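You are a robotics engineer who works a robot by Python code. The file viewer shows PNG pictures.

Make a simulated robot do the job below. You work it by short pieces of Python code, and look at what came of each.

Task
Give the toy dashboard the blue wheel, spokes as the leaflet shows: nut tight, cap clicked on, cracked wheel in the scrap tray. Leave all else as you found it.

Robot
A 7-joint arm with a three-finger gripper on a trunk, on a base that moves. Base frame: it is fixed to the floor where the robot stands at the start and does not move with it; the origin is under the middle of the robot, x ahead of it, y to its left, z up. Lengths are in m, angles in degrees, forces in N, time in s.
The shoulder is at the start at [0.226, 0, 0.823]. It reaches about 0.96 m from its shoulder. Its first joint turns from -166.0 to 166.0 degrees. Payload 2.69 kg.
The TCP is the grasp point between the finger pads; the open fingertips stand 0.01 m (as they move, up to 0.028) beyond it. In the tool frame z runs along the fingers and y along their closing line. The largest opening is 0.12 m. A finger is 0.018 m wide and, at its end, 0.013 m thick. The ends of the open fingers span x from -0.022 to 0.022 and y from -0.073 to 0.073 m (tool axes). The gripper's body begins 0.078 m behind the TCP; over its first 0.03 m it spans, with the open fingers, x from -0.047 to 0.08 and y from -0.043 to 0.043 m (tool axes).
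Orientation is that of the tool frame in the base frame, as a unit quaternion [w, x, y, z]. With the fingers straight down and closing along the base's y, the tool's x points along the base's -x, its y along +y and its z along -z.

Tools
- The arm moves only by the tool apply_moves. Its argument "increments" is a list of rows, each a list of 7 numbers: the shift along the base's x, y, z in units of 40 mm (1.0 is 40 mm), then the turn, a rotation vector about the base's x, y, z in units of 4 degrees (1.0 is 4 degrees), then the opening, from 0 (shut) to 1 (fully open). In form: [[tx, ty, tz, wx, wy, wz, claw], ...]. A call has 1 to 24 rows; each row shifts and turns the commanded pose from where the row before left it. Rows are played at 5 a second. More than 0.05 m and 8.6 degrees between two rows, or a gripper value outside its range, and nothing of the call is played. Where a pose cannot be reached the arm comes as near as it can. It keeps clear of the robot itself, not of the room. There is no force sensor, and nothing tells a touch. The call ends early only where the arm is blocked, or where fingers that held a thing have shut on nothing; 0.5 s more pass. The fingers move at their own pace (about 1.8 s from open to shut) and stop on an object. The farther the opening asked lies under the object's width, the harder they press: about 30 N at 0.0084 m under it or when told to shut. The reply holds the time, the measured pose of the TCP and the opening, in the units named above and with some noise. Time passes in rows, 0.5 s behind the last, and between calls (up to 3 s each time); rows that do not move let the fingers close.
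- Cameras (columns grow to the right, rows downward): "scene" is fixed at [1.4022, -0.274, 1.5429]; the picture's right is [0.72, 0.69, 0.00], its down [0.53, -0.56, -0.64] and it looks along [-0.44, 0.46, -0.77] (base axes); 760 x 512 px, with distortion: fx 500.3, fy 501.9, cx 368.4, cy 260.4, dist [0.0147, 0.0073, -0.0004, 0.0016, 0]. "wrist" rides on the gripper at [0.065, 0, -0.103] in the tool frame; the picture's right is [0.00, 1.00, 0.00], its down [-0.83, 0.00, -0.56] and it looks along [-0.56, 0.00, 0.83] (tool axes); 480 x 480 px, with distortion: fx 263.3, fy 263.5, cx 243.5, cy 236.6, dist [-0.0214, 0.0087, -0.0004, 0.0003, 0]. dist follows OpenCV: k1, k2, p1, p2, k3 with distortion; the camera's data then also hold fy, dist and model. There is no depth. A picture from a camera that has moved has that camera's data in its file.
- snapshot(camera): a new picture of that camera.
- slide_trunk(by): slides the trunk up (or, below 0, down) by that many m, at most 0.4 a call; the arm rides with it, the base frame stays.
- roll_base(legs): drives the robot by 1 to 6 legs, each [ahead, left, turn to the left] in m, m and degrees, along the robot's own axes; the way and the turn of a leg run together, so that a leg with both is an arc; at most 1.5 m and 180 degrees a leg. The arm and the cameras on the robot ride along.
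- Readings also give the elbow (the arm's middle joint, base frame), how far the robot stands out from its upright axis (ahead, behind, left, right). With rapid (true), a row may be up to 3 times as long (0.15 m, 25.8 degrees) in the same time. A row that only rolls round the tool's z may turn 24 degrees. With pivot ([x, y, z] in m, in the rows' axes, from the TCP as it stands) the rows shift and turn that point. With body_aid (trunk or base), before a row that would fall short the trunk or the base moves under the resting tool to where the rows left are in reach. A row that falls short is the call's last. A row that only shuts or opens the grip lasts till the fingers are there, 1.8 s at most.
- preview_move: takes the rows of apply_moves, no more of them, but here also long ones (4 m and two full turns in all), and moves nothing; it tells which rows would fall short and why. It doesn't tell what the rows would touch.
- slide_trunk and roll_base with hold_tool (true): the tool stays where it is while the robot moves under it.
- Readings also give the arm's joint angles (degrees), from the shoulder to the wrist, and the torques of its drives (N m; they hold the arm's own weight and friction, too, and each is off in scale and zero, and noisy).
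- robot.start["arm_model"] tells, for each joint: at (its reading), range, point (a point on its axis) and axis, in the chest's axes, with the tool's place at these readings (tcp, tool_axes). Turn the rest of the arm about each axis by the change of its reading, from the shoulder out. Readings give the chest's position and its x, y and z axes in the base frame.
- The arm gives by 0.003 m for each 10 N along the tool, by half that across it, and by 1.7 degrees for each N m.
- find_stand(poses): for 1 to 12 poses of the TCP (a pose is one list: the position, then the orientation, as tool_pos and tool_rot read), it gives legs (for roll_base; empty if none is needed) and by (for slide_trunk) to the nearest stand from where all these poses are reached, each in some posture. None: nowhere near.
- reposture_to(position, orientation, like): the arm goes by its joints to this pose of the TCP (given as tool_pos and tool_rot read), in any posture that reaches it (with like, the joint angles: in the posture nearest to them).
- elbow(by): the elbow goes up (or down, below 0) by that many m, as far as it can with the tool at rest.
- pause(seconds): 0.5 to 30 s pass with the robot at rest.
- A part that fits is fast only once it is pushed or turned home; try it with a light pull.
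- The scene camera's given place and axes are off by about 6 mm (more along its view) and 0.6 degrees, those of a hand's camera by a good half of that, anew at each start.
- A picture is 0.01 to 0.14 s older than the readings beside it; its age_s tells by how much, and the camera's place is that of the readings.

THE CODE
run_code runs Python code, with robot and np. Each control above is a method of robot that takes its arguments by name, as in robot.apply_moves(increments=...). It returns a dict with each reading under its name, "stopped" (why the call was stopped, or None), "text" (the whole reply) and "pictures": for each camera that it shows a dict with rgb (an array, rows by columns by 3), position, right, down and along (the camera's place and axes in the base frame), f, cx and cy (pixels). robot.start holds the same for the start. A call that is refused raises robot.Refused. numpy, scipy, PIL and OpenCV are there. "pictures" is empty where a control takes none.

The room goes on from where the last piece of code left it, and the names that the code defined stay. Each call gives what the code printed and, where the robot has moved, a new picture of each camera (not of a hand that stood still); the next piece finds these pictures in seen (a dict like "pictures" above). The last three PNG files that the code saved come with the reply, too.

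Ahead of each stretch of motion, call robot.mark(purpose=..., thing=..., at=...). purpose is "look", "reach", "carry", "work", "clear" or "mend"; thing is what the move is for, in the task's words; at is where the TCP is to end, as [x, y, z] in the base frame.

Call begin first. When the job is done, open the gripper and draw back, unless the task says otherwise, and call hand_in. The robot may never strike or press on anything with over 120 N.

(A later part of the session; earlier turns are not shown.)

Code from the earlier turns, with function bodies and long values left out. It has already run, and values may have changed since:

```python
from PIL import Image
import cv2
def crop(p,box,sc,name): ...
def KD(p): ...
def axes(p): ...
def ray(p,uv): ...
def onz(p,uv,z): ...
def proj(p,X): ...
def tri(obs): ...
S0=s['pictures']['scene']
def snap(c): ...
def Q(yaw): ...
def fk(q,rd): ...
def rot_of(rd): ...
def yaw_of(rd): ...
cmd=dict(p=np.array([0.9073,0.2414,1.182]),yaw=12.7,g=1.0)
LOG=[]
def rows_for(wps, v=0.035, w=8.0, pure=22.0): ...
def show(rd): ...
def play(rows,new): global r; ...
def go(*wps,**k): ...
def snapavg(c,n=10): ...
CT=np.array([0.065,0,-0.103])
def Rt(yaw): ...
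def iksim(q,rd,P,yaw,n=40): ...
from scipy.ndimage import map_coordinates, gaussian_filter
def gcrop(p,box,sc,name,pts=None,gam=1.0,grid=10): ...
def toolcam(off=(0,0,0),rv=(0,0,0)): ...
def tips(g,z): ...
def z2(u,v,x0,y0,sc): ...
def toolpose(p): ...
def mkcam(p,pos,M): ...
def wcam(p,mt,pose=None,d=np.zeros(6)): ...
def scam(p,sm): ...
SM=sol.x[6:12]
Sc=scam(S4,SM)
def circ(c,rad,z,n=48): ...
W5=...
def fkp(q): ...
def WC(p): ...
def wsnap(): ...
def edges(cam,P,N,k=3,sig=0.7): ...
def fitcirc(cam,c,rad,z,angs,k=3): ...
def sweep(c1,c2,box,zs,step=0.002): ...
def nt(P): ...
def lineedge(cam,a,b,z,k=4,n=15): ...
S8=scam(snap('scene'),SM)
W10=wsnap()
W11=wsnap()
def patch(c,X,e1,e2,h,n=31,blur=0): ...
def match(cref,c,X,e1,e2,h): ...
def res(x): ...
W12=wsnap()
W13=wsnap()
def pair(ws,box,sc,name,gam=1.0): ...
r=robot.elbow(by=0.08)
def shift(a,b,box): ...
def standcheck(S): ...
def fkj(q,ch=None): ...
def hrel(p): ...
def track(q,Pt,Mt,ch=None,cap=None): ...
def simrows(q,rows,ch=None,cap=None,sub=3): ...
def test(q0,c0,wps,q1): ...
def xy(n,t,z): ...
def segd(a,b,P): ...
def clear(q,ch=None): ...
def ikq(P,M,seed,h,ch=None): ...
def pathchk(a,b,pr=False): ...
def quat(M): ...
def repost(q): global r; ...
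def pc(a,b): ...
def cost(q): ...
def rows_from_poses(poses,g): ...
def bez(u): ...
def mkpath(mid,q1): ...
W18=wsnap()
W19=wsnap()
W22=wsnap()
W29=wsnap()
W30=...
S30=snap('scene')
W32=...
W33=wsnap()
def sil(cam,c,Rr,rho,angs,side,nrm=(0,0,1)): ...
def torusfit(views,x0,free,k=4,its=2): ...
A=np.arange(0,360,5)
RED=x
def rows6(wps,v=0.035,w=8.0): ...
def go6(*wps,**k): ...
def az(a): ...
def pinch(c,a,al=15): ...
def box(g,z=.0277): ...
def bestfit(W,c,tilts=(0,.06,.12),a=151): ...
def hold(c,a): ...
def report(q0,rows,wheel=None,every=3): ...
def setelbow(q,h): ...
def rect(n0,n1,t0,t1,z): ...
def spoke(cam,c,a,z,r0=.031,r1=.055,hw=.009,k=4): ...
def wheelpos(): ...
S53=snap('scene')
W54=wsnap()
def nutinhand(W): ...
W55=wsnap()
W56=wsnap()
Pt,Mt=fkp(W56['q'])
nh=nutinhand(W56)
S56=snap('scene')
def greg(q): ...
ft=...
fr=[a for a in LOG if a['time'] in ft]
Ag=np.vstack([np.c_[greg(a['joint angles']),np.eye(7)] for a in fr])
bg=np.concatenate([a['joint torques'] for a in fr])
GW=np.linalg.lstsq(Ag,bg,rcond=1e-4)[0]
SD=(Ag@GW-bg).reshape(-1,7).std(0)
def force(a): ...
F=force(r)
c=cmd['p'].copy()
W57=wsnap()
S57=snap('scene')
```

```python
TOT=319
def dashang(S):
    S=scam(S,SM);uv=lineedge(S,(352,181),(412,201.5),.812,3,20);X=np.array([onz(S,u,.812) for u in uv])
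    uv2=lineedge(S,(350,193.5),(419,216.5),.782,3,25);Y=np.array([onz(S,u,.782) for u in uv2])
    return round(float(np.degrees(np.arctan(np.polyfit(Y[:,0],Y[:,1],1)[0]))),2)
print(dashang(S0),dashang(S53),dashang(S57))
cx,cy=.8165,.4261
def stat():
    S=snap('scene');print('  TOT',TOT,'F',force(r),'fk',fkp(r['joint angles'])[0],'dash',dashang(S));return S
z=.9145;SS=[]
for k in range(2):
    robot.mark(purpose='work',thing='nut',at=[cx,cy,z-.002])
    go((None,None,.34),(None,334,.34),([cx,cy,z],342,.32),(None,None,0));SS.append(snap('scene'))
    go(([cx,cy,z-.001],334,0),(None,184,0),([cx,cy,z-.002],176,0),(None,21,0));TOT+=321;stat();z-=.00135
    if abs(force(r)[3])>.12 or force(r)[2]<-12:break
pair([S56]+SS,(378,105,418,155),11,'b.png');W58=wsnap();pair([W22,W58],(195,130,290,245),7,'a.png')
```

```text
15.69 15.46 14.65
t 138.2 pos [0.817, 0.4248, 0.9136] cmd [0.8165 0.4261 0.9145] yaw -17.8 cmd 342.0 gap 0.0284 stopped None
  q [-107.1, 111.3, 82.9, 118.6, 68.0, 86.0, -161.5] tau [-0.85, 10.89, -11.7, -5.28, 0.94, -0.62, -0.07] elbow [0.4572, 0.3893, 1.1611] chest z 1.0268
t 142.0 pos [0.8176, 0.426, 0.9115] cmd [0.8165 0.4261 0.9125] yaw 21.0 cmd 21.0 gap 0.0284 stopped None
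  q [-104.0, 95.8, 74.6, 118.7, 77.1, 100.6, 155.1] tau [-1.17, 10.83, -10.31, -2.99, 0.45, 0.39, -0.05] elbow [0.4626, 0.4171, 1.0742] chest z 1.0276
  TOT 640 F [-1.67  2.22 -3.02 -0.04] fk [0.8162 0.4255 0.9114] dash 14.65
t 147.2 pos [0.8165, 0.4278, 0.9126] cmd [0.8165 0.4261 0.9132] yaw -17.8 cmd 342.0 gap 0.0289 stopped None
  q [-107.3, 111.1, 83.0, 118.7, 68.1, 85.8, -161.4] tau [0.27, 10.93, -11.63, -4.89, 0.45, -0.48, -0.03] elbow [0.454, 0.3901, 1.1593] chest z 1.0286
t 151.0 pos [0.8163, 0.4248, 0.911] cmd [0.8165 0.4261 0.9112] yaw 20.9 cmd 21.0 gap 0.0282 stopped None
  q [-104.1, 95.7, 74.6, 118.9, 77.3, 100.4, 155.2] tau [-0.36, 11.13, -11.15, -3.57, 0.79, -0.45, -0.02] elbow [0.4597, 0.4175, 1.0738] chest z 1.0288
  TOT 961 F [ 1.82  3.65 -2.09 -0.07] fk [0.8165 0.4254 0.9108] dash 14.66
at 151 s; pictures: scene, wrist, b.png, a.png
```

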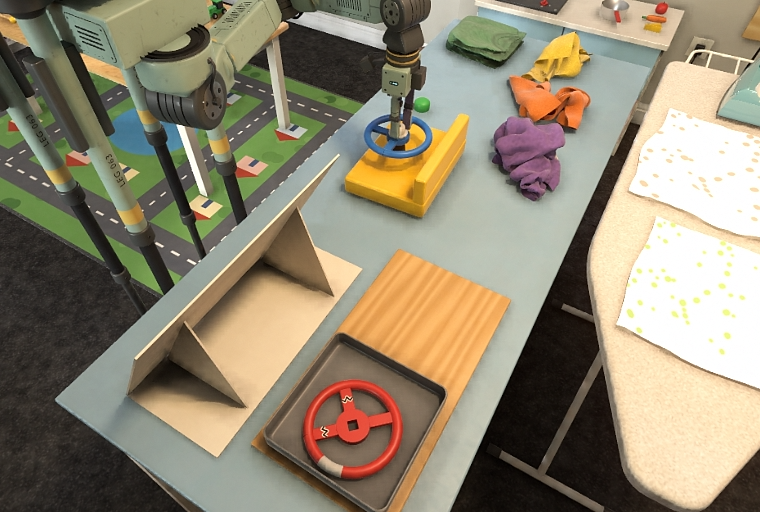

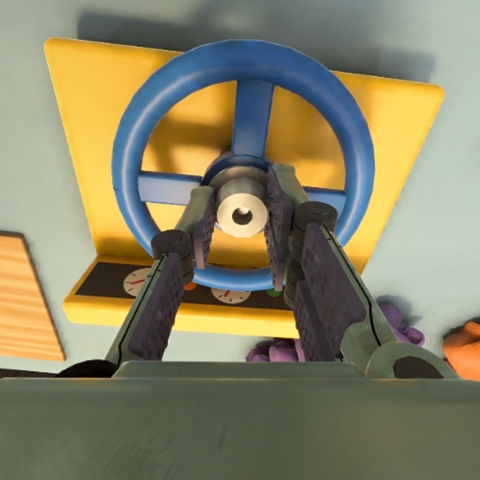

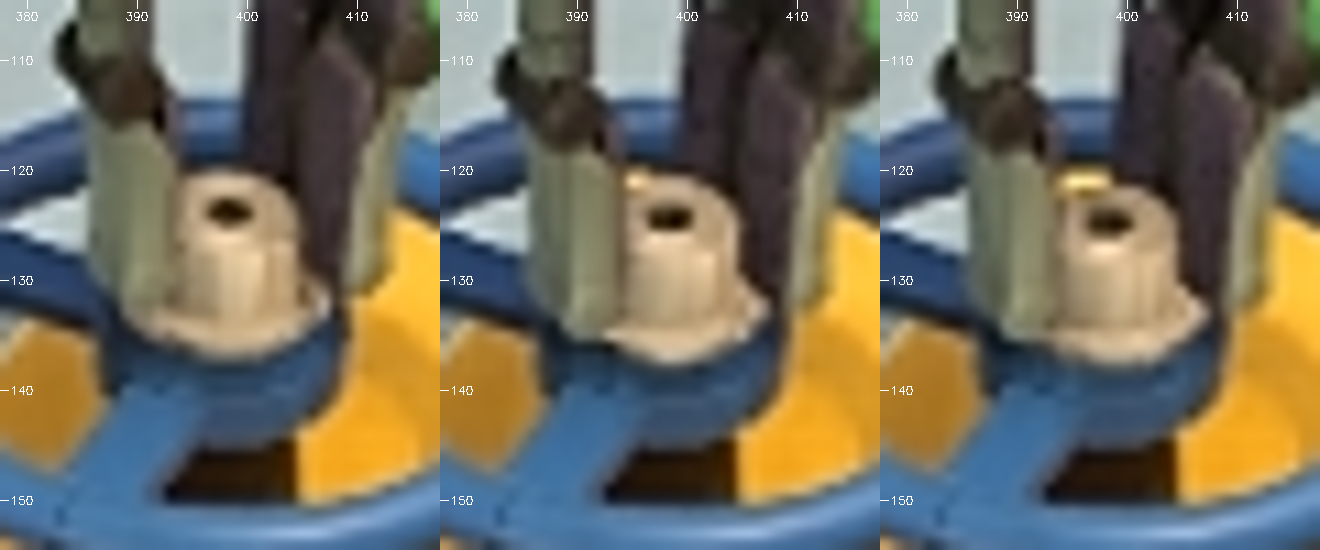

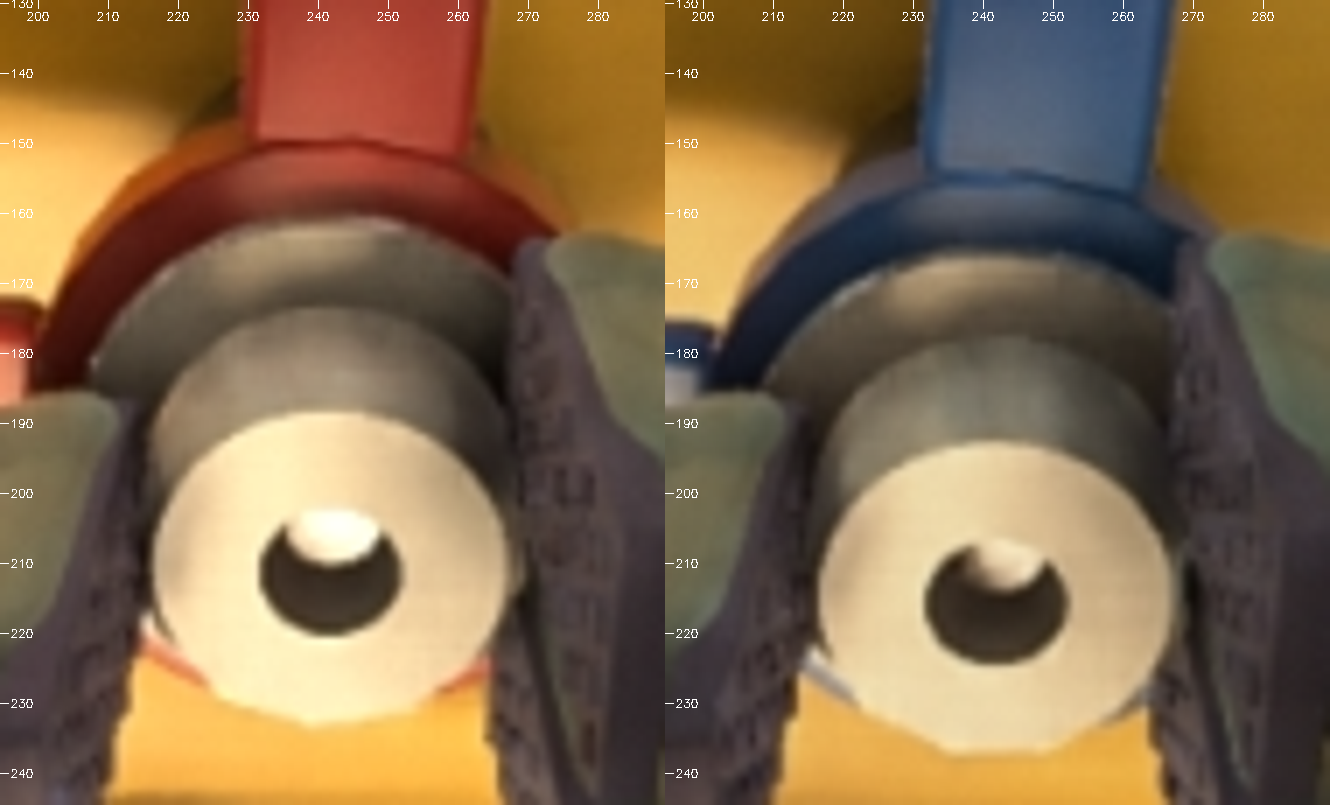

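```python
robot.mark(purpose='work',thing='nut',at=[cx,cy,z-.002])
cx,cy=.8167,.4260
go((None,None,.34),(None,334,.34),([cx,cy,z],342,.32),(None,None,0));SS.append(snap('scene'))
go(([cx,cy,z-.001],334,0),(None,184,0),([cx,cy,z-.0025],176,0),(None,21,0));TOT+=321;S=stat();z-=.00135
W59=wsnap()
if abs(force(r)[3])<.15 and abs(dashang(S)-14.65)<1.5:
    go((None,None,.34),(None,334,.34),([cx,cy,z],342,.32),(None,None,0));SS.append(stat())
pair(SS,(378,105,418,155),9,'b.png');pair([W18,W59],(195,130,290,245),7,'a.png')
```

```text
t 156.2 pos [0.8166, 0.4252, 0.9109] cmd [0.8167 0.426  0.9118] yaw -17.6 cmd 342.0 gap 0.0282 stopped None
  q [-106.8, 109.6, 82.6, 118.9, 69.3, 86.9, -162.3] tau [-0.34, 10.96, -11.72, -4.92, 0.5, -0.32, -0.03] elbow [0.4597, 0.3931, 1.1542] chest z 1.0296
t 160.0 pos [0.8172, 0.426, 0.9084] cmd [0.8167 0.426  0.9093] yaw 21.0 cmd 21.0 gap 0.0282 stopped None
  q [-103.9, 95.2, 74.8, 118.9, 77.8, 100.7, 155.0] tau [-0.81, 11.17, -10.35, -2.7, 0.5, 0.43, -0.07] elbow [0.4617, 0.417, 1.069] chest z 1.0297
  TOT 1282 F [-1.59  1.76 -2.92 -0.03] fk [0.8165 0.4257 0.9078] dash 14.67
t 165.2 pos [0.8175, 0.4265, 0.9102] cmd [0.8167 0.426  0.9105] yaw -17.8 cmd 342.0 gap 0.0282 stopped None
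  q [-107.1, 112.3, 84.0, 118.7, 67.5, 84.4, -161.1] tau [-0.6, 10.45, -9.98, -4.14, 0.48, -0.29, -0.09] elbow [0.4594, 0.3845, 1.1694] chest z 1.027
  TOT 1282 F [ 0.53  1.79 -3.09 -0.01] fk [0.8171 0.4259 0.9105] dash 14.64
at 165 s; pictures: scene, wrist, b.png, a.png
```

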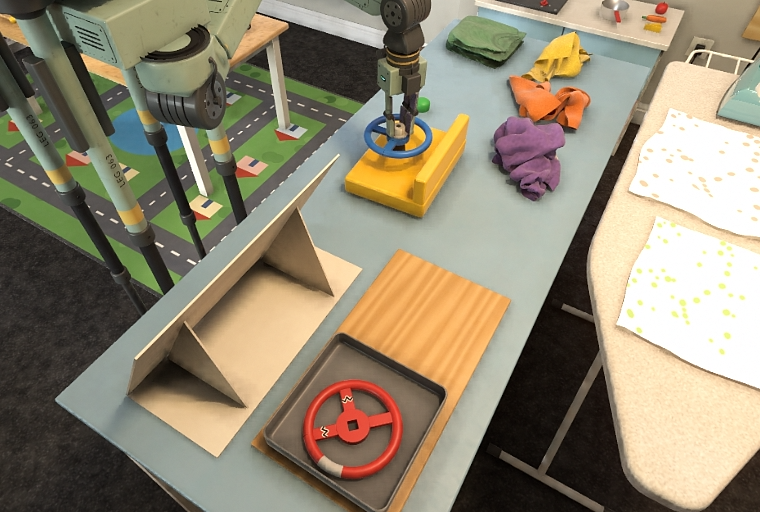

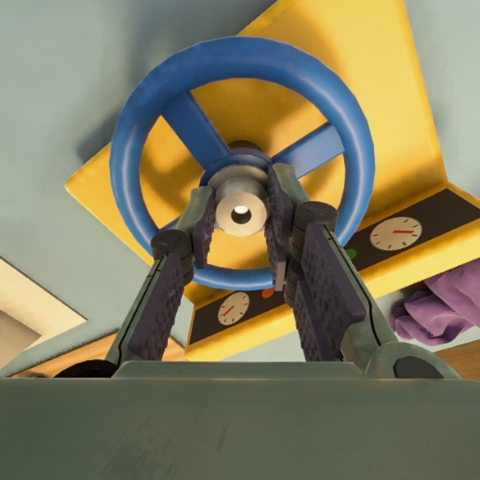

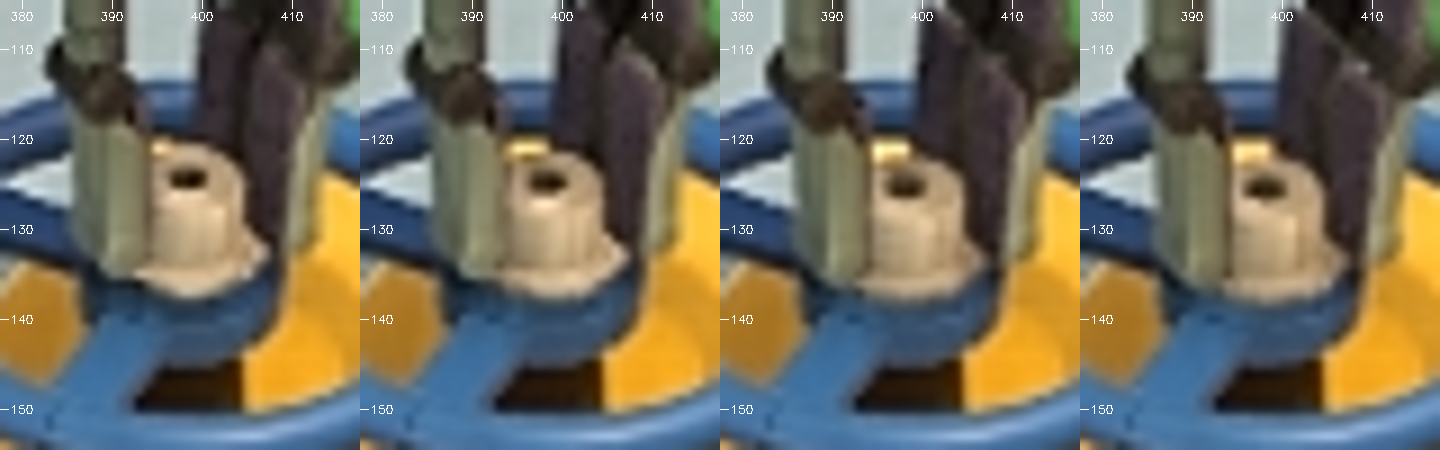

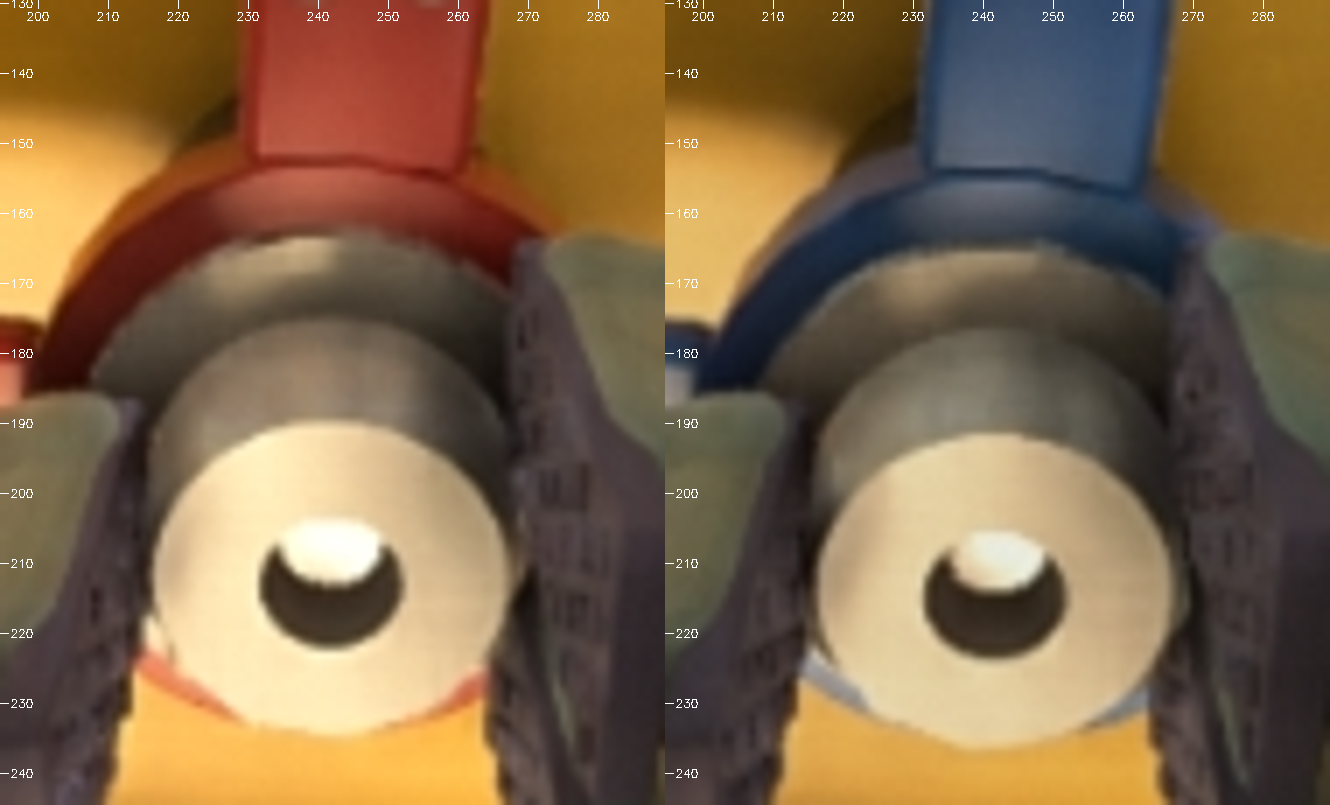

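```python
robot.mark(purpose='work',thing='nut',at=[cx,cy,z-.002])
go(([cx,cy,z-.0015],334,0),(None,262,0));TOT+=80;S=stat()
while abs(force(r)[3])<.14 and abs(dashang(S)-14.65)<1.5 and cmd['yaw']>60:
    go((None,cmd['yaw']-18,0),pure=9);TOT+=18;S=stat()
W60=wsnap();pair([W18,W60],(195,130,290,245),7,'a.png')
```

```text
t 166.6 pos [0.8175, 0.4265, 0.9099] cmd [0.8167 0.426  0.909 ] yaw -97.4 cmd 262.0 gap 0.0282 stopped None
  q [-105.6, 102.6, 78.9, 118.9, 73.7, 93.5, -84.9] tau [-0.38, 9.88, -9.49, -2.61, 0.11, -0.08, -0.03] elbow [0.4572, 0.4081, 1.1184] chest z 1.0291
  TOT 1362 F [ 0.05  0.47 -5.62 -0.06] fk [0.8165 0.4262 0.9085] dash 14.65
t 167.4 pos [0.8175, 0.4265, 0.9098] cmd [0.8167 0.426  0.909 ] yaw -115.4 cmd 244.0 gap 0.0282 stopped None
  q [-105.3, 100.9, 77.9, 118.9, 74.7, 95.0, -67.3] tau [-0.17, 10.48, -10.22, -2.71, 0.31, 0.03, -0.1] elbow [0.4591, 0.4111, 1.1027] chest z 1.0291
  TOT 1380 F [-0.02  0.6  -3.63  0.  ] fk [0.817  0.4264 0.9088] dash 14.65
t 168.1 pos [0.8175, 0.4265, 0.9098] cmd [0.8167 0.426  0.909 ] yaw -133.3 cmd 226.0 gap 0.0282 stopped None
  q [-105.0, 99.3, 77.1, 118.9, 75.6, 96.5, -49.8] tau [-0.32, 10.29, -9.47, -2.24, 0.18, 0.2, -0.06] elbow [0.4587, 0.413, 1.0933] chest z 1.0291
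  TOT 1398 F [-0.75  0.21 -5.44 -0.04] fk [0.8167 0.4265 0.9082] dash 14.66
t 168.8 pos [0.8176, 0.4264, 0.9097] cmd [0.8167 0.426  0.909 ] yaw -151.5 cmd 208.0 gap 0.0282 stopped None
  q [-104.5, 97.3, 75.9, 119.0, 76.8, 98.5, -32.2] tau [0.09, 10.35, -9.73, -2.05, 0.28, 0.01, -0.08] elbow [0.4629, 0.4148, 1.0845] chest z 1.0289
  TOT 1416 F [ 0.2   0.15 -5.22 -0.02] fk [0.8169 0.4261 0.9084] dash 14.66
t 169.6 pos [0.8181, 0.4274, 0.9098] cmd [0.8167 0.426  0.909 ] yaw -169.4 cmd 190.0 gap 0.0282 stopped None
  q [-104.9, 99.0, 76.6, 119.0, 75.7, 97.0, -13.7] tau [-0.08, 10.19, -9.41, -2.65, 0.11, 0.06, -0.08] elbow [0.4619, 0.4081, 1.0901] chest z 1.0275
  TOT 1434 F [-0.02  0.55 -5.71 -0.02] fk [0.8169 0.4257 0.9101] dash 14.65
t 170.3 pos [0.818, 0.4274, 0.9097] cmd [0.8167 0.426  0.909 ] yaw 172.5 cmd 172.0 gap 0.0282 stopped None
  q [-104.6, 97.4, 75.7, 118.9, 76.5, 98.5, 3.9] tau [-0.08, 9.98, -9.6, -2.03, 0.24, 0.01, -0.05] elbow [0.4612, 0.4146, 1.0827] chest z 1.0275
  TOT 1452 F [ 0.06  0.18 -5.63 -0.05] fk [0.8167 0.4261 0.9101] dash 14.66
t 171.0 pos [0.818, 0.4274, 0.9097] cmd [0.8167 0.426  0.909 ] yaw 154.5 cmd 154.0 gap 0.0282 stopped None
  q [-104.9, 98.5, 76.5, 118.9, 75.9, 97.3, 22.3] tau [-1.0, 10.61, -9.65, -2.83, 0.38, 0.69, -0.09] elbow [0.4583, 0.4133, 1.089] chest z 1.0279
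  TOT 1470 F [-2.51  1.34 -4.18 -0.01] fk [0.8165 0.4263 0.9091] dash 14.66
t 171.7 pos [0.818, 0.4274, 0.9096] cmd [0.8167 0.426  0.909 ] yaw 136.3 cmd 136.0 gap 0.0282 stopped None
  q [-104.5, 97.0, 75.6, 118.9, 76.7, 98.8, 40.1] tau [-1.41, 10.84, -10.57, -2.82, 0.47, 0.45, -0.1] elbow [0.4622, 0.4167, 1.0793] chest z 1.0279
  TOT 1488 F [-2.01  1.76 -2.18  0.  ] fk [0.8168 0.4259 0.9093] dash 14.66
t 172.4 pos [0.818, 0.4274, 0.9095] cmd [0.8167 0.426  0.909 ] yaw 118.3 cmd 118.0 gap 0.0282 stopped None
  q [-105.0, 99.0, 76.9, 118.9, 75.6, 96.8, 58.6] tau [-0.6, 10.68, -10.41, -2.41, -0.06, 0.05, -0.08] elbow [0.4632, 0.4137, 1.0929] chest z 1.0287
  TOT 1506 F [-0.62 -0.18 -2.87 -0.01] fk [0.8163 0.4261 0.9084] dash 14.65
t 173.2 pos [0.818, 0.4274, 0.9094] cmd [0.8167 0.426  0.909 ] yaw 100.2 cmd 100.0 gap 0.0282 stopped None
  q [-104.6, 97.4, 75.9, 118.9, 76.5, 98.4, 76.3] tau [-0.05, 10.65, -10.31, -2.34, 0.28, 0.25, -0.03] elbow [0.4594, 0.4129, 1.0842] chest z 1.0287
  TOT 1524 F [-0.71  0.31 -3.28 -0.07] fk [0.8166 0.426  0.9089] dash 14.67
t 173.9 pos [0.818, 0.4274, 0.9094] cmd [0.8167 0.426  0.909 ] yaw 82.1 cmd 82.0 gap 0.0282 stopped None
  q [-105.1, 99.3, 77.0, 118.9, 75.4, 96.6, 94.8] tau [-1.22, 11.04, -9.78, -2.95, 0.39, 0.76, -0.06] elbow [0.46, 0.4095, 1.0946] chest z 1.0284
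  TOT 1542 F [-3.01  1.47 -3.52 -0.04] fk [0.8159 0.4262 0.9088] dash 14.65
t 174.6 pos [0.818, 0.4274, 0.9093] cmd [0.8167 0.426  0.909 ] yaw 64.1 cmd 64.0 gap 0.0282 stopped None
  q [-104.6, 97.6, 76.1, 118.8, 76.4, 98.3, 112.4] tau [-0.17, 10.41, -10.69, -2.41, 0.12, 0.13, -0.08] elbow [0.4589, 0.4135, 1.0832] chest z 1.0284
  TOT 1560 F [-0.49 -0.02 -2.39 -0.02] fk [0.8163 0.4264 0.9085] dash 14.66
t 175.4 pos [0.8185, 0.4271, 0.9087] cmd [0.8167 0.426  0.909 ] yaw 45.8 cmd 46.0 gap 0.0282 stopped None
  q [-105.0, 99.4, 77.1, 118.8, 75.3, 96.5, 131.1] tau [-0.88, 10.64, -10.01, -2.27, 0.12, 0.12, -0.05] elbow [0.4552, 0.4125, 1.0959] chest z 1.0283
  TOT 1578 F [-1.1   0.22 -3.97 -0.05] fk [0.8166 0.426  0.9087] dash 14.66
at 175 s; pictures: scene, wrist, a.png
```

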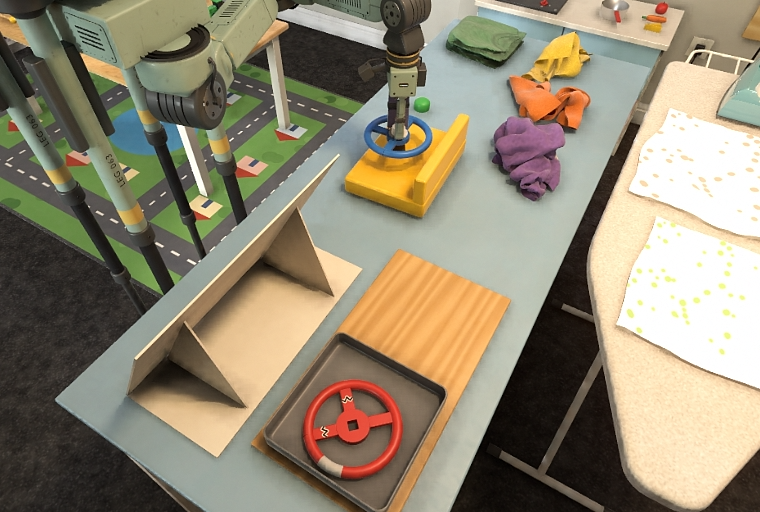

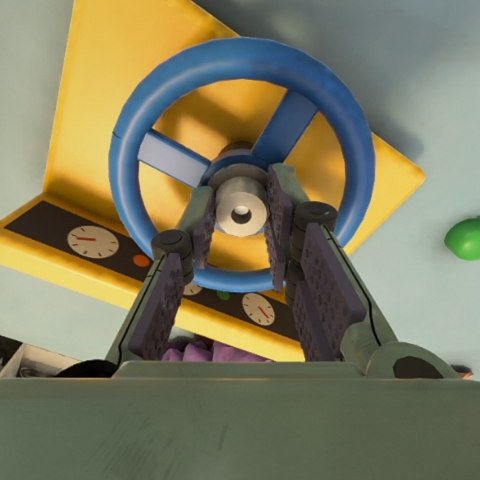

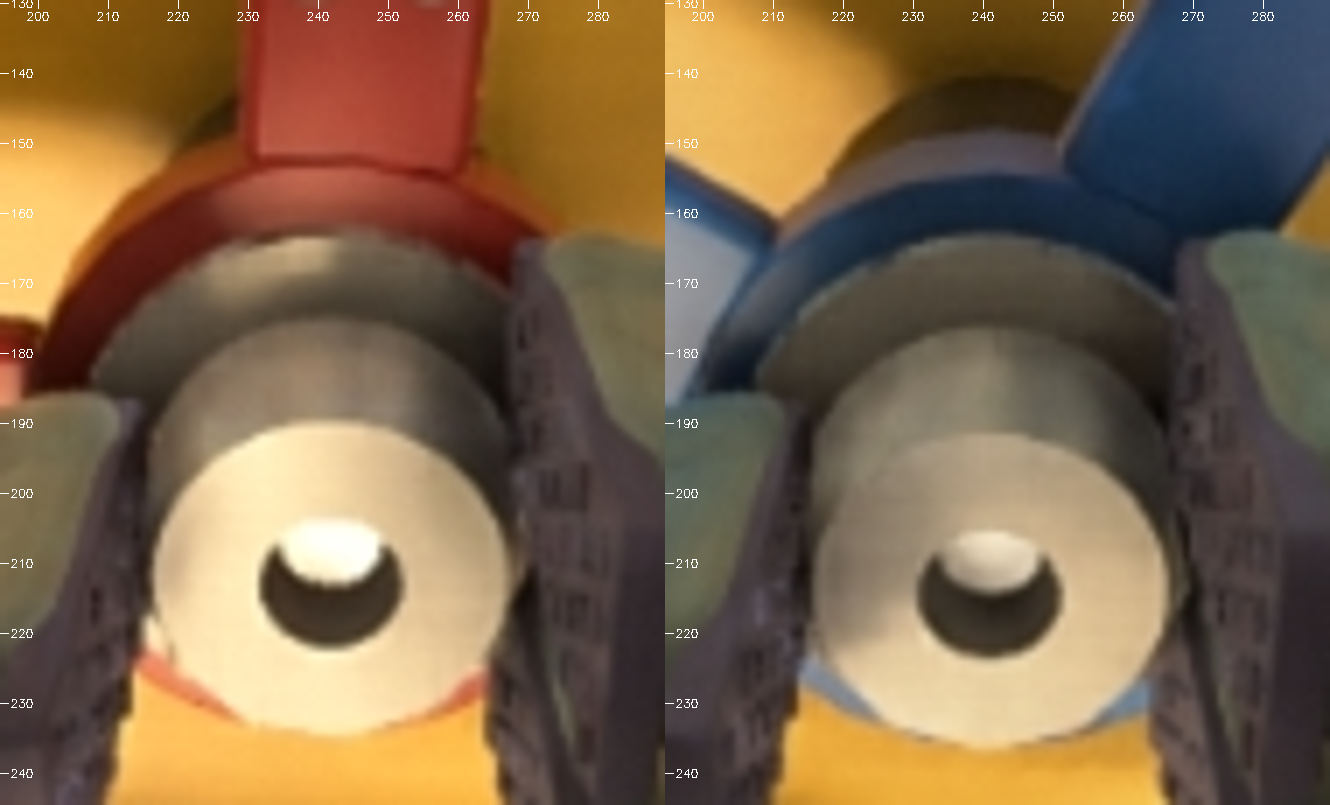

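```python
go((None,16,0),pure=10);TOT+=30;S=stat()
loose=lambda:abs(force(r)[3])<.14 and abs(dashang(S)-14.65)<1.5
if loose():
    z=.9095
    go((None,None,.34),(None,334,.34),([cx,cy,z],342,.32),(None,None,0));SS.append(stat())
    go(([cx,cy,z-.0018],334,0),(None,318,0),pure=8);TOT+=24;S=stat()
    while loose() and cmd['yaw']>130:
        go((None,cmd['yaw']-22,0),pure=11);TOT+=22;S=stat()
W61=wsnap();pair([W13,W61],(195,130,290,245),7,'a.png')
```

```text
t 176.3 pos [0.8185, 0.4271, 0.9086] cmd [0.8167 0.426  0.909 ] yaw 16.2 cmd 16.0 gap 0.0282 stopped None
  q [-104.3, 96.7, 75.6, 118.8, 76.9, 99.3, 160.1] tau [-0.08, 10.28, -10.31, -2.07, 0.1, 0.16, -0.11] elbow [0.4633, 0.4132, 1.079] chest z 1.0283
  TOT 1608 F [-0.6  -0.41 -3.43  0.01] fk [0.8163 0.4261 0.9084] dash 15.22
t 181.4 pos [0.8156, 0.4269, 0.9085] cmd [0.8167 0.426  0.9095] yaw -17.6 cmd 342.0 gap 0.0282 stopped None
  q [-107.2, 110.9, 83.5, 119.0, 68.6, 85.3, -161.8] tau [-0.35, 10.5, -10.32, -3.95, 0.15, -0.2, -0.13] elbow [0.4562, 0.392, 1.1613] chest z 1.029
  TOT 1608 F [ 0.31  0.72 -2.08  0.04] fk [0.8158 0.4261 0.9082] dash 14.58
t 182.4 pos [0.8156, 0.4271, 0.9084] cmd [0.8167 0.426  0.9077] yaw -41.6 cmd 318.0 gap 0.0282 stopped None
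  q [-106.8, 108.1, 82.0, 119.0, 70.3, 87.8, -138.7] tau [-0.26, 9.98, -9.91, -3.1, 0.16, -0.04, -0.1] elbow [0.4573, 0.3961, 1.1463] chest z 1.0291
  TOT 1632 F [-0.16  0.12 -3.8   0.  ] fk [0.8164 0.426  0.908 ] dash 14.46
t 183.1 pos [0.8158, 0.4273, 0.9083] cmd [0.8167 0.426  0.9077] yaw -63.8 cmd 296.0 gap 0.0282 stopped None
  q [-106.3, 105.1, 80.4, 118.9, 72.2, 90.8, -117.6] tau [0.3, 9.53, -9.43, -3.22, 0.03, 0.0, -0.04] elbow [0.458, 0.4013, 1.1292] chest z 1.0289
  TOT 1654 F [ 0.27  0.44 -5.4  -0.06] fk [0.8159 0.4269 0.9078] dash 15.25
t 183.9 pos [0.8159, 0.4274, 0.9082] cmd [0.8167 0.426  0.9077] yaw -85.4 cmd 274.0 gap 0.0282 stopped None
  q [-105.8, 103.0, 79.3, 118.9, 73.4, 92.9, -96.5] tau [0.46, 10.0, -10.04, -2.65, 0.19, -0.16, -0.11] elbow [0.4569, 0.4064, 1.1169] chest z 1.0289
  TOT 1676 F [ 0.92 -0.07 -4.46  0.01] fk [0.8161 0.4263 0.9074] dash 15.24
t 184.6 pos [0.8161, 0.4274, 0.9081] cmd [0.8167 0.426  0.9077] yaw -107.4 cmd 252.0 gap 0.0282 stopped None
  q [-105.3, 100.3, 77.7, 119.0, 75.1, 95.5, -75.3] tau [-1.13, 10.23, -9.47, -1.79, -0.1, 0.36, -0.07] elbow [0.4581, 0.4073, 1.1028] chest z 1.0288
  TOT 1698 F [-2.15 -0.8  -4.91 -0.03] fk [0.8162 0.4265 0.9078] dash 15.82
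t 185.5 pos [0.817, 0.4273, 0.9098] cmd [0.8167 0.426  0.9077] yaw -129.8 cmd 230.0 gap 0.0282 stopped None
  q [-104.8, 98.4, 76.7, 118.9, 76.2, 97.3, -53.4] tau [-0.16, 10.21, -10.07, -2.69, 0.22, -0.05, -0.08] elbow [0.4614, 0.4166, 1.09] chest z 1.0289
  TOT 1720 F [ 0.32  0.86 -4.29 -0.02] fk [0.8167 0.4268 0.9075] dash 15.2
t 186.2 pos [0.8171, 0.4272, 0.9097] cmd [0.8167 0.426  0.9077] yaw -151.8 cmd 208.0 gap 0.0282 stopped None
  q [-105.1, 99.3, 77.0, 119.0, 75.6, 96.4, -31.3] tau [-1.89, 10.45, -9.3, -1.89, 0.06, 0.68, -0.08] elbow [0.4593, 0.4115, 1.093] chest z 1.0284
  TOT 1742 F [-3.55 -0.06 -4.87 -0.02] fk [0.8167 0.4264 0.9087] dash 15.27
t 187.1 pos [0.8173, 0.4271, 0.9096] cmd [0.8167 0.426  0.9077] yaw -173.3 cmd 186.0 gap 0.0282 stopped None
  q [-104.6, 97.5, 76.0, 118.9, 76.6, 98.3, -10.1] tau [-0.32, 10.32, -9.25, -1.7, -0.26, 0.54, 0.07] elbow [0.463, 0.4138, 1.0832] chest z 1.0285
  TOT 1764 F [-2.18 -1.12 -5.35 -0.17] fk [0.8167 0.4265 0.9086] dash 14.64
at 187 s; pictures: scene, wrist, a.png
```

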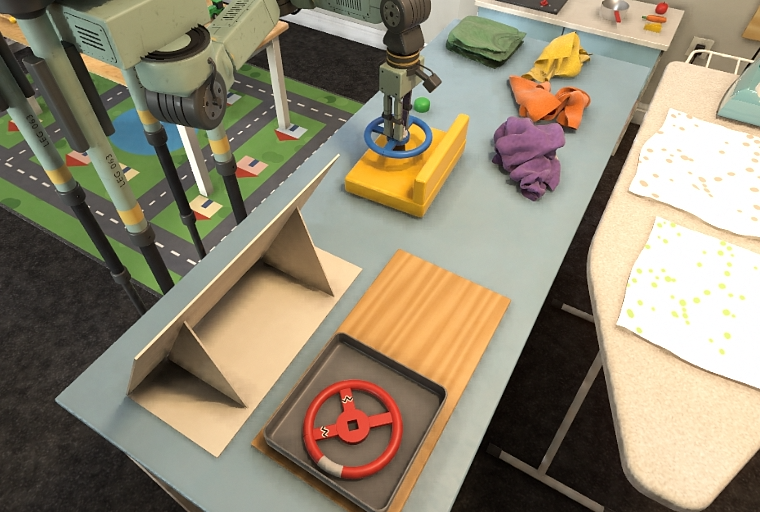

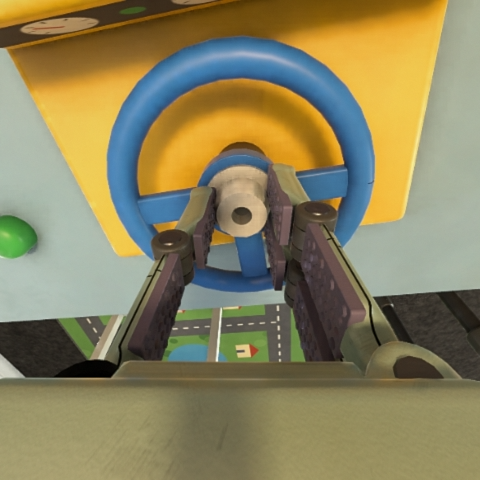

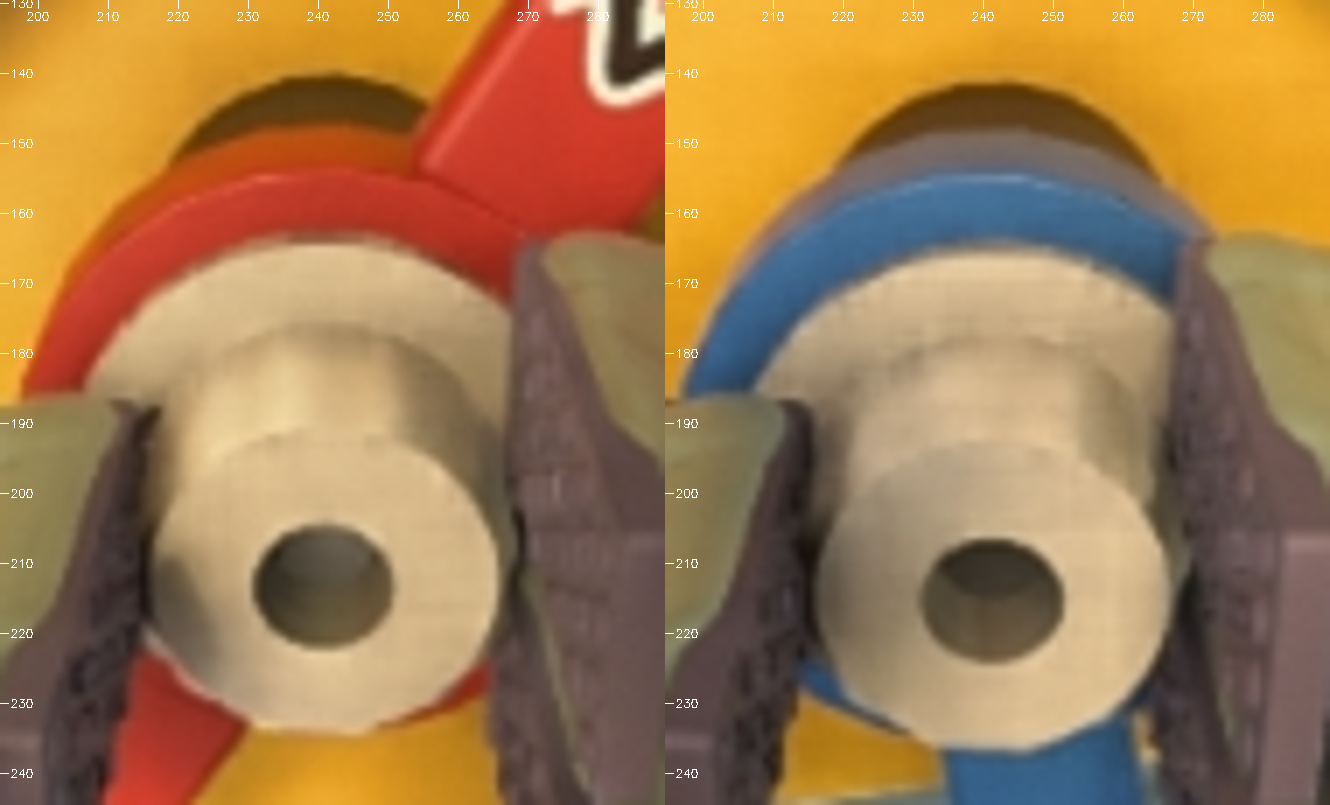

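```python
Sref=S
def drot(S):
    f=lambda p:np.float32(gaussian_filter((p['rgb'][165:225,335:455,0].astype(float)-p['rgb'][165:225,335:455,2]),1))
    M=np.eye(2,3,dtype=np.float32);cc,M=cv2.findTransformECC(f(Sref),f(S),M,cv2.MOTION_AFFINE)
    a=[np.array([u-335,v-165,1.]) for u,v in((346,190),(423,217))];X=[onz(Sc,p[:2]+[335,165],.79) for p in a];Y=[onz(Sc,M@p+[335,165],.79) for p in a]
    g=lambda Z:np.degrees(np.arctan2(*(Z[1]-Z[0])[1::-1]));return round(float(g(Y)-g(X)),2)
print(drot(S0),drot(S53),drot(S57),drot(SS[-1]))
for k in range(3):
    go((None,cmd['yaw']-8,0),pure=4);TOT+=8;S=stat();d=drot(S);print('  rot',d)
    if abs(force(r)[3])>.42 or abs(d)>1.2:break
W62=wsnap();pair([W61,W62],(195,130,290,245),7,'a.png')
```

```text
0.44 -0.07 0.05 0.02
t 187.8 pos [0.8173, 0.4271, 0.9096] cmd [0.8167 0.426  0.9077] yaw 179.0 cmd 178.0 gap 0.0282 stopped None
  q [-104.5, 96.8, 75.7, 118.8, 76.9, 98.8, -2.5] tau [-1.31, 10.65, -9.74, -2.36, 0.61, 0.12, 0.12] elbow [0.4642, 0.4158, 1.0809] chest z 1.0285
  TOT 1772 F [-0.96  2.39 -5.12 -0.22] fk [0.8168 0.4269 0.9081] dash 15.44
  rot -0.03
t 188.5 pos [0.8185, 0.4258, 0.9074] cmd [0.8167 0.426  0.9077] yaw 171.2 cmd 170.0 gap 0.028 stopped None
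  q [-104.7, 98.0, 76.3, 119.0, 76.4, 97.7, 5.5] tau [-1.44, 11.5, -9.74, -2.29, 0.26, 1.17, 0.31] elbow [0.4622, 0.4141, 1.0877] chest z 1.0287
  TOT 1780 F [-4.74  1.17 -3.03 -0.41] fk [0.8172 0.4262 0.9084] dash 14.64
  rot 0.0
t 189.2 pos [0.8167, 0.4268, 0.9085] cmd [0.8167 0.426  0.9077] yaw 163.0 cmd 162.0 gap 0.0285 stopped None
  q [-104.7, 97.2, 75.9, 118.9, 76.6, 98.4, 13.6] tau [-0.68, 10.39, -10.75, -2.3, 0.28, 0.11, 0.23] elbow [0.4614, 0.4137, 1.0795] chest z 1.0288
  TOT 1788 F [-0.74  1.18 -2.38 -0.32] fk [0.8162 0.4265 0.9082] dash 14.66
  rot 0.07
at 189 s; pictures: scene, wrist, a.png
```

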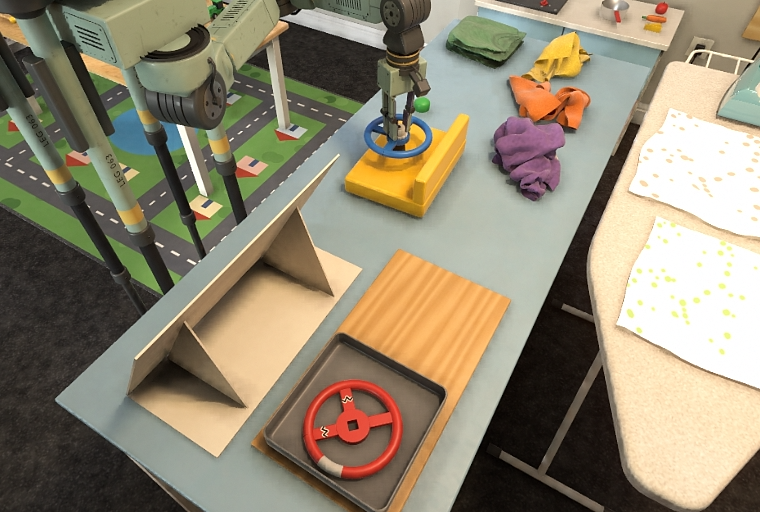

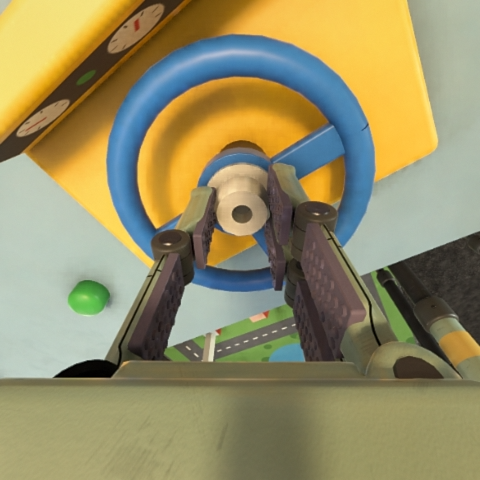

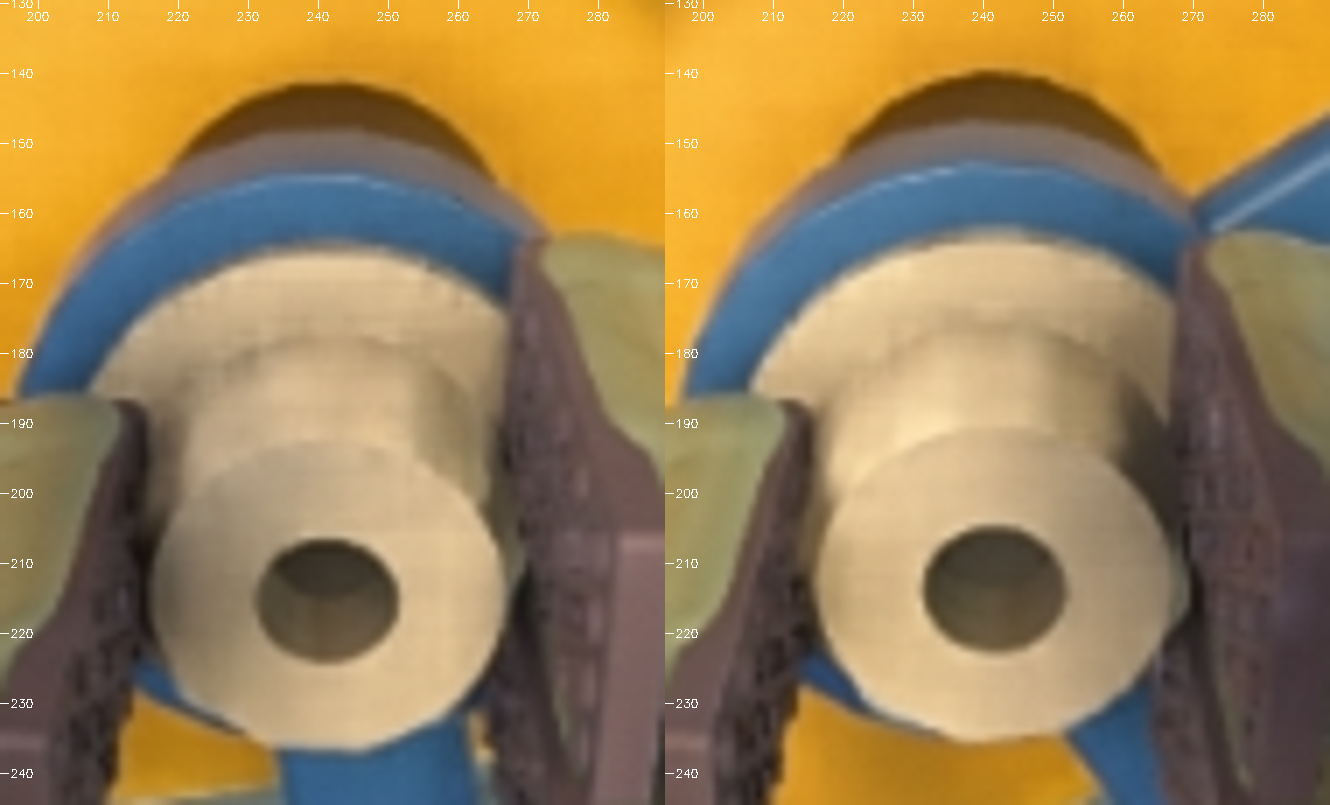

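```python
WW=[W61,W62]
for k in range(3):
    go((None,cmd['yaw']-10,0),pure=5);TOT+=10;S=stat();d=drot(S);print('  rot',d);WW.append(wsnap())
    if abs(force(r)[3])>.7 or abs(d)>2:break
def top(W,z=.891):
    c=fitcirc(W,[.8166,.4262],.0052,.893,np.arange(0,360,10),4)[0]
    a=np.linspace(-.02,.02,280);X,Y=np.meshgrid(a,-a);uv=proj(W,np.c_[c[0]+X.ravel(),c[1]+Y.ravel(),np.full(X.size,z)])
    return np.stack([map_coordinates(W['rgb'][...,i].astype(float),[uv[:,1],uv[:,0]],order=3).reshape(280,280) for i in range(3)],-1).clip(0,255).astype(np.uint8)
def phase(W):
    c=fitcirc(W,fkp(W['q'])[0],.0052,.893,np.arange(0,360,10),4)[0];M=fkp(W['q'])[1];y=np.degrees(np.arctan2(-M[1,0],-M[0,0]))
    an=y+np.arange(-48,48.1,1.5);x,e,uv=fitcirc(W,c,.0147,.8905,an,2.5);X=np.array([onz(W,u,.8905) for u in uv]);d=X[:,:2]-c[:2];th=np.arctan2(d[:,1],d[:,0])
    k=np.linalg.lstsq(np.c_[np.cos(12*th),np.sin(12*th),np.cos(th),np.sin(th),th*0+1],np.hypot(*d.T),rcond=None)[0]
    return round(y%360,1),round(np.degrees(np.arctan2(k[1],k[0]))/12%30,1),round(np.hypot(k[0],k[1])*1e3,2)
print([tuple(map(float,phase(W))) for W in [W12,W13]+WW])
Image.fromarray(np.hstack([top(W) for W in WW])).save('a.png')
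```

```text
t 189.9 pos [0.8184, 0.4269, 0.9084] cmd [0.8167 0.426  0.9077] yaw 152.8 cmd 152.0 gap 0.0285 stopped None
  q [-104.7, 98.0, 76.4, 118.9, 76.3, 97.7, 23.8] tau [-0.84, 10.02, -9.08, -1.4, -0.26, 0.6, 0.14] elbow [0.4585, 0.4119, 1.0837] chest z 1.0289
  TOT 1798 F [-2.84 -1.18 -5.81 -0.24] fk [0.8169 0.4263 0.9079] dash 15.34
  rot 0.07
t 190.7 pos [0.8178, 0.4261, 0.909] cmd [0.8167 0.426  0.9077] yaw 142.7 cmd 142.0 gap 0.0285 stopped None
  q [-104.4, 97.3, 76.0, 118.9, 76.7, 98.5, 33.7] tau [-1.79, 10.7, -8.91, -2.23, 0.16, 1.08, 0.15] elbow [0.4617, 0.4151, 1.0824] chest z 1.0288
  TOT 1808 F [-4.59  1.13 -5.52 -0.25] fk [0.8173 0.4259 0.9079] dash 14.64
  rot 0.08
t 191.4 pos [0.8189, 0.4254, 0.9085] cmd [0.8167 0.426  0.9077] yaw 133.1 cmd 132.0 gap 0.0285 stopped None
  q [-104.7, 97.8, 76.3, 119.1, 76.4, 97.7, 43.2] tau [-2.49, 10.76, -8.74, -2.37, 0.47, 1.61, 0.33] elbow [0.4608, 0.4141, 1.0857] chest z 1.0275
  TOT 1818 F [-6.69  2.31 -5.33 -0.43] fk [0.8173 0.4253 0.9076] dash 14.41
  rot 0.09
[(140.0, 2.4, 0.27), (140.0, 0.9, 0.28), (186.6, 19.7, 0.24), (163.0, 5.9, 0.18), (152.8, 5.6, 0.05), (142.6, 6.3, 0.14), (133.2, 4.0, 0.28)]
at 191 s; pictures: scene, wrist, a.png
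```

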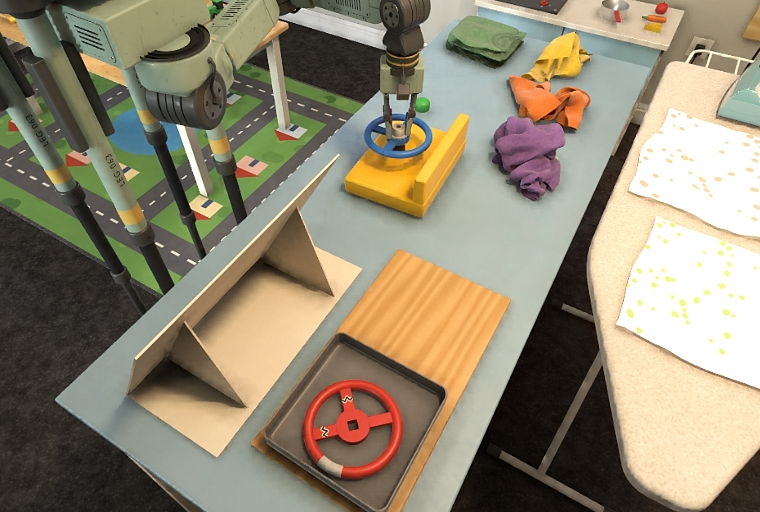

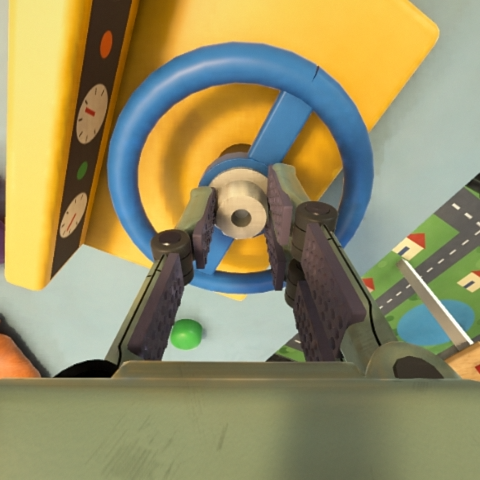

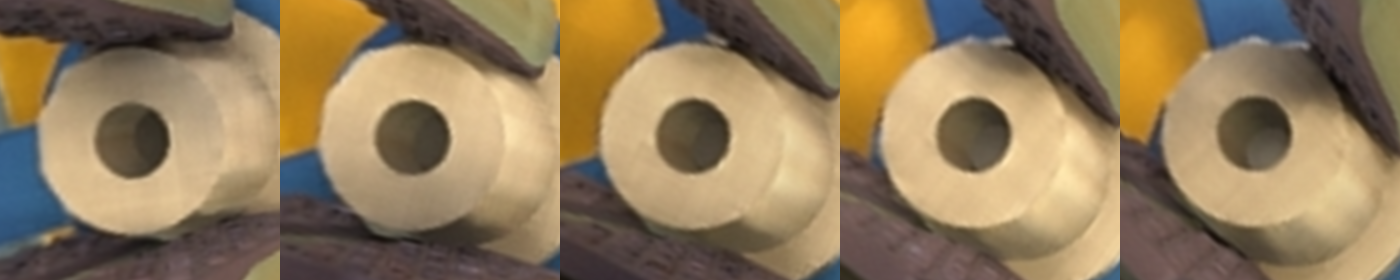

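```python
go((None,127,0),pure=2.5);stat();print(phase(wsnap()))
CAP=fitcirc(WC(W10),[0.70,0.655],0.020,0.801,np.arange(-190,-10,4),3)[0];print(CAP)
robot.mark(purpose='clear',thing='nut',at=[cx,cy,.94])
go((None,None,.36),([cx,cy,.94],None,.45,.02))
W63=wsnap();print(phase(W63));N1=fitcirc(W63,[.8166,.4262],.0052,.893,np.arange(0,360,10),3)[0];N2=fitcirc(W63,[.8166,.4262],.0211,.878,np.arange(180,430,8),2)[0];print(N1,N2,torusfit([(W63,A,sd) for sd in(1,-1)],RED,[0,1,2],5,3))
robot.mark(purpose='reach',thing='cap',at=[float(CAP[0]),float(CAP[1]),.812])
go(([.735,.59,.925],140,.52),([CAP[0],CAP[1],.86],145,.52),([CAP[0],CAP[1],.813],145,.52,.014))
W64=wsnap();print(fkp(W64['q'])[0]);x,e,uv=fitcirc(W64,CAP,0.020,0.801,145+np.arange(-85,86,4),5);print(x,e)
pair([W5,W64],(170,135,310,265),5,'a.png');S64=snap('scene');pair([S8,S64],(360,105,440,165),9,'b.png');pair([W11,W63],(190,120,300,230),6,'c.png')
```

```text
t 192.0 pos [0.8181, 0.4265, 0.9088] cmd [0.8167 0.426  0.9077] yaw 127.5 cmd 127.0 gap 0.0288 stopped None
  q [-104.6, 97.4, 76.1, 119.0, 76.6, 98.3, 48.8] tau [-1.49, 10.39, -9.28, -2.86, 0.52, 0.81, -0.01] elbow [0.4634, 0.4147, 1.0827] chest z 1.0275
  TOT 1818 F [-3.12  2.26 -5.23 -0.09] fk [0.8165 0.4258 0.9075] dash 14.4
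(np.float64(127.6), np.float64(7.3), np.float64(0.37))
[0.701  0.6563 0.0197]
t 193.9 pos [0.8168, 0.4272, 0.9396] cmd [0.8167 0.426  0.94  ] yaw 126.9 cmd 127.0 gap 0.0543 stopped None
  q [-104.8, 101.7, 73.9, 116.9, 72.0, 98.5, 50.6] tau [-0.99, 11.21, -11.54, -2.55, -0.01, 0.02, -0.08] elbow [0.4627, 0.4086, 1.1073] chest z 1.0274
(np.float64(127.0), np.float64(5.2), np.float64(0.27))
[0.8156 0.4264 0.0053] [0.8158 0.4262 0.0212] (array([0.8164, 0.4261, 0.8727, 0.0674, 0.0077, 0.    , 0.    ]), np.float64(0.22530449744989753))
t 196.8 pos [0.7012, 0.6571, 0.812] cmd [0.701  0.6563 0.813 ] yaw 145.1 cmd 145.0 gap 0.0621 stopped None
  q [-108.2, 93.7, 91.4, 83.2, 86.3, 89.2, 72.7] tau [0.12, 15.57, -12.68, -1.68, 0.02, -0.01, -0.06] elbow [0.4387, 0.4077, 1.05] chest z 1.0295
[0.7002 0.6568 0.8109]
[0.7025 0.6553 0.0186] 5.0523969114462525e-05
at 197 s; pictures: scene, wrist, a.png, b.png, c.png
```

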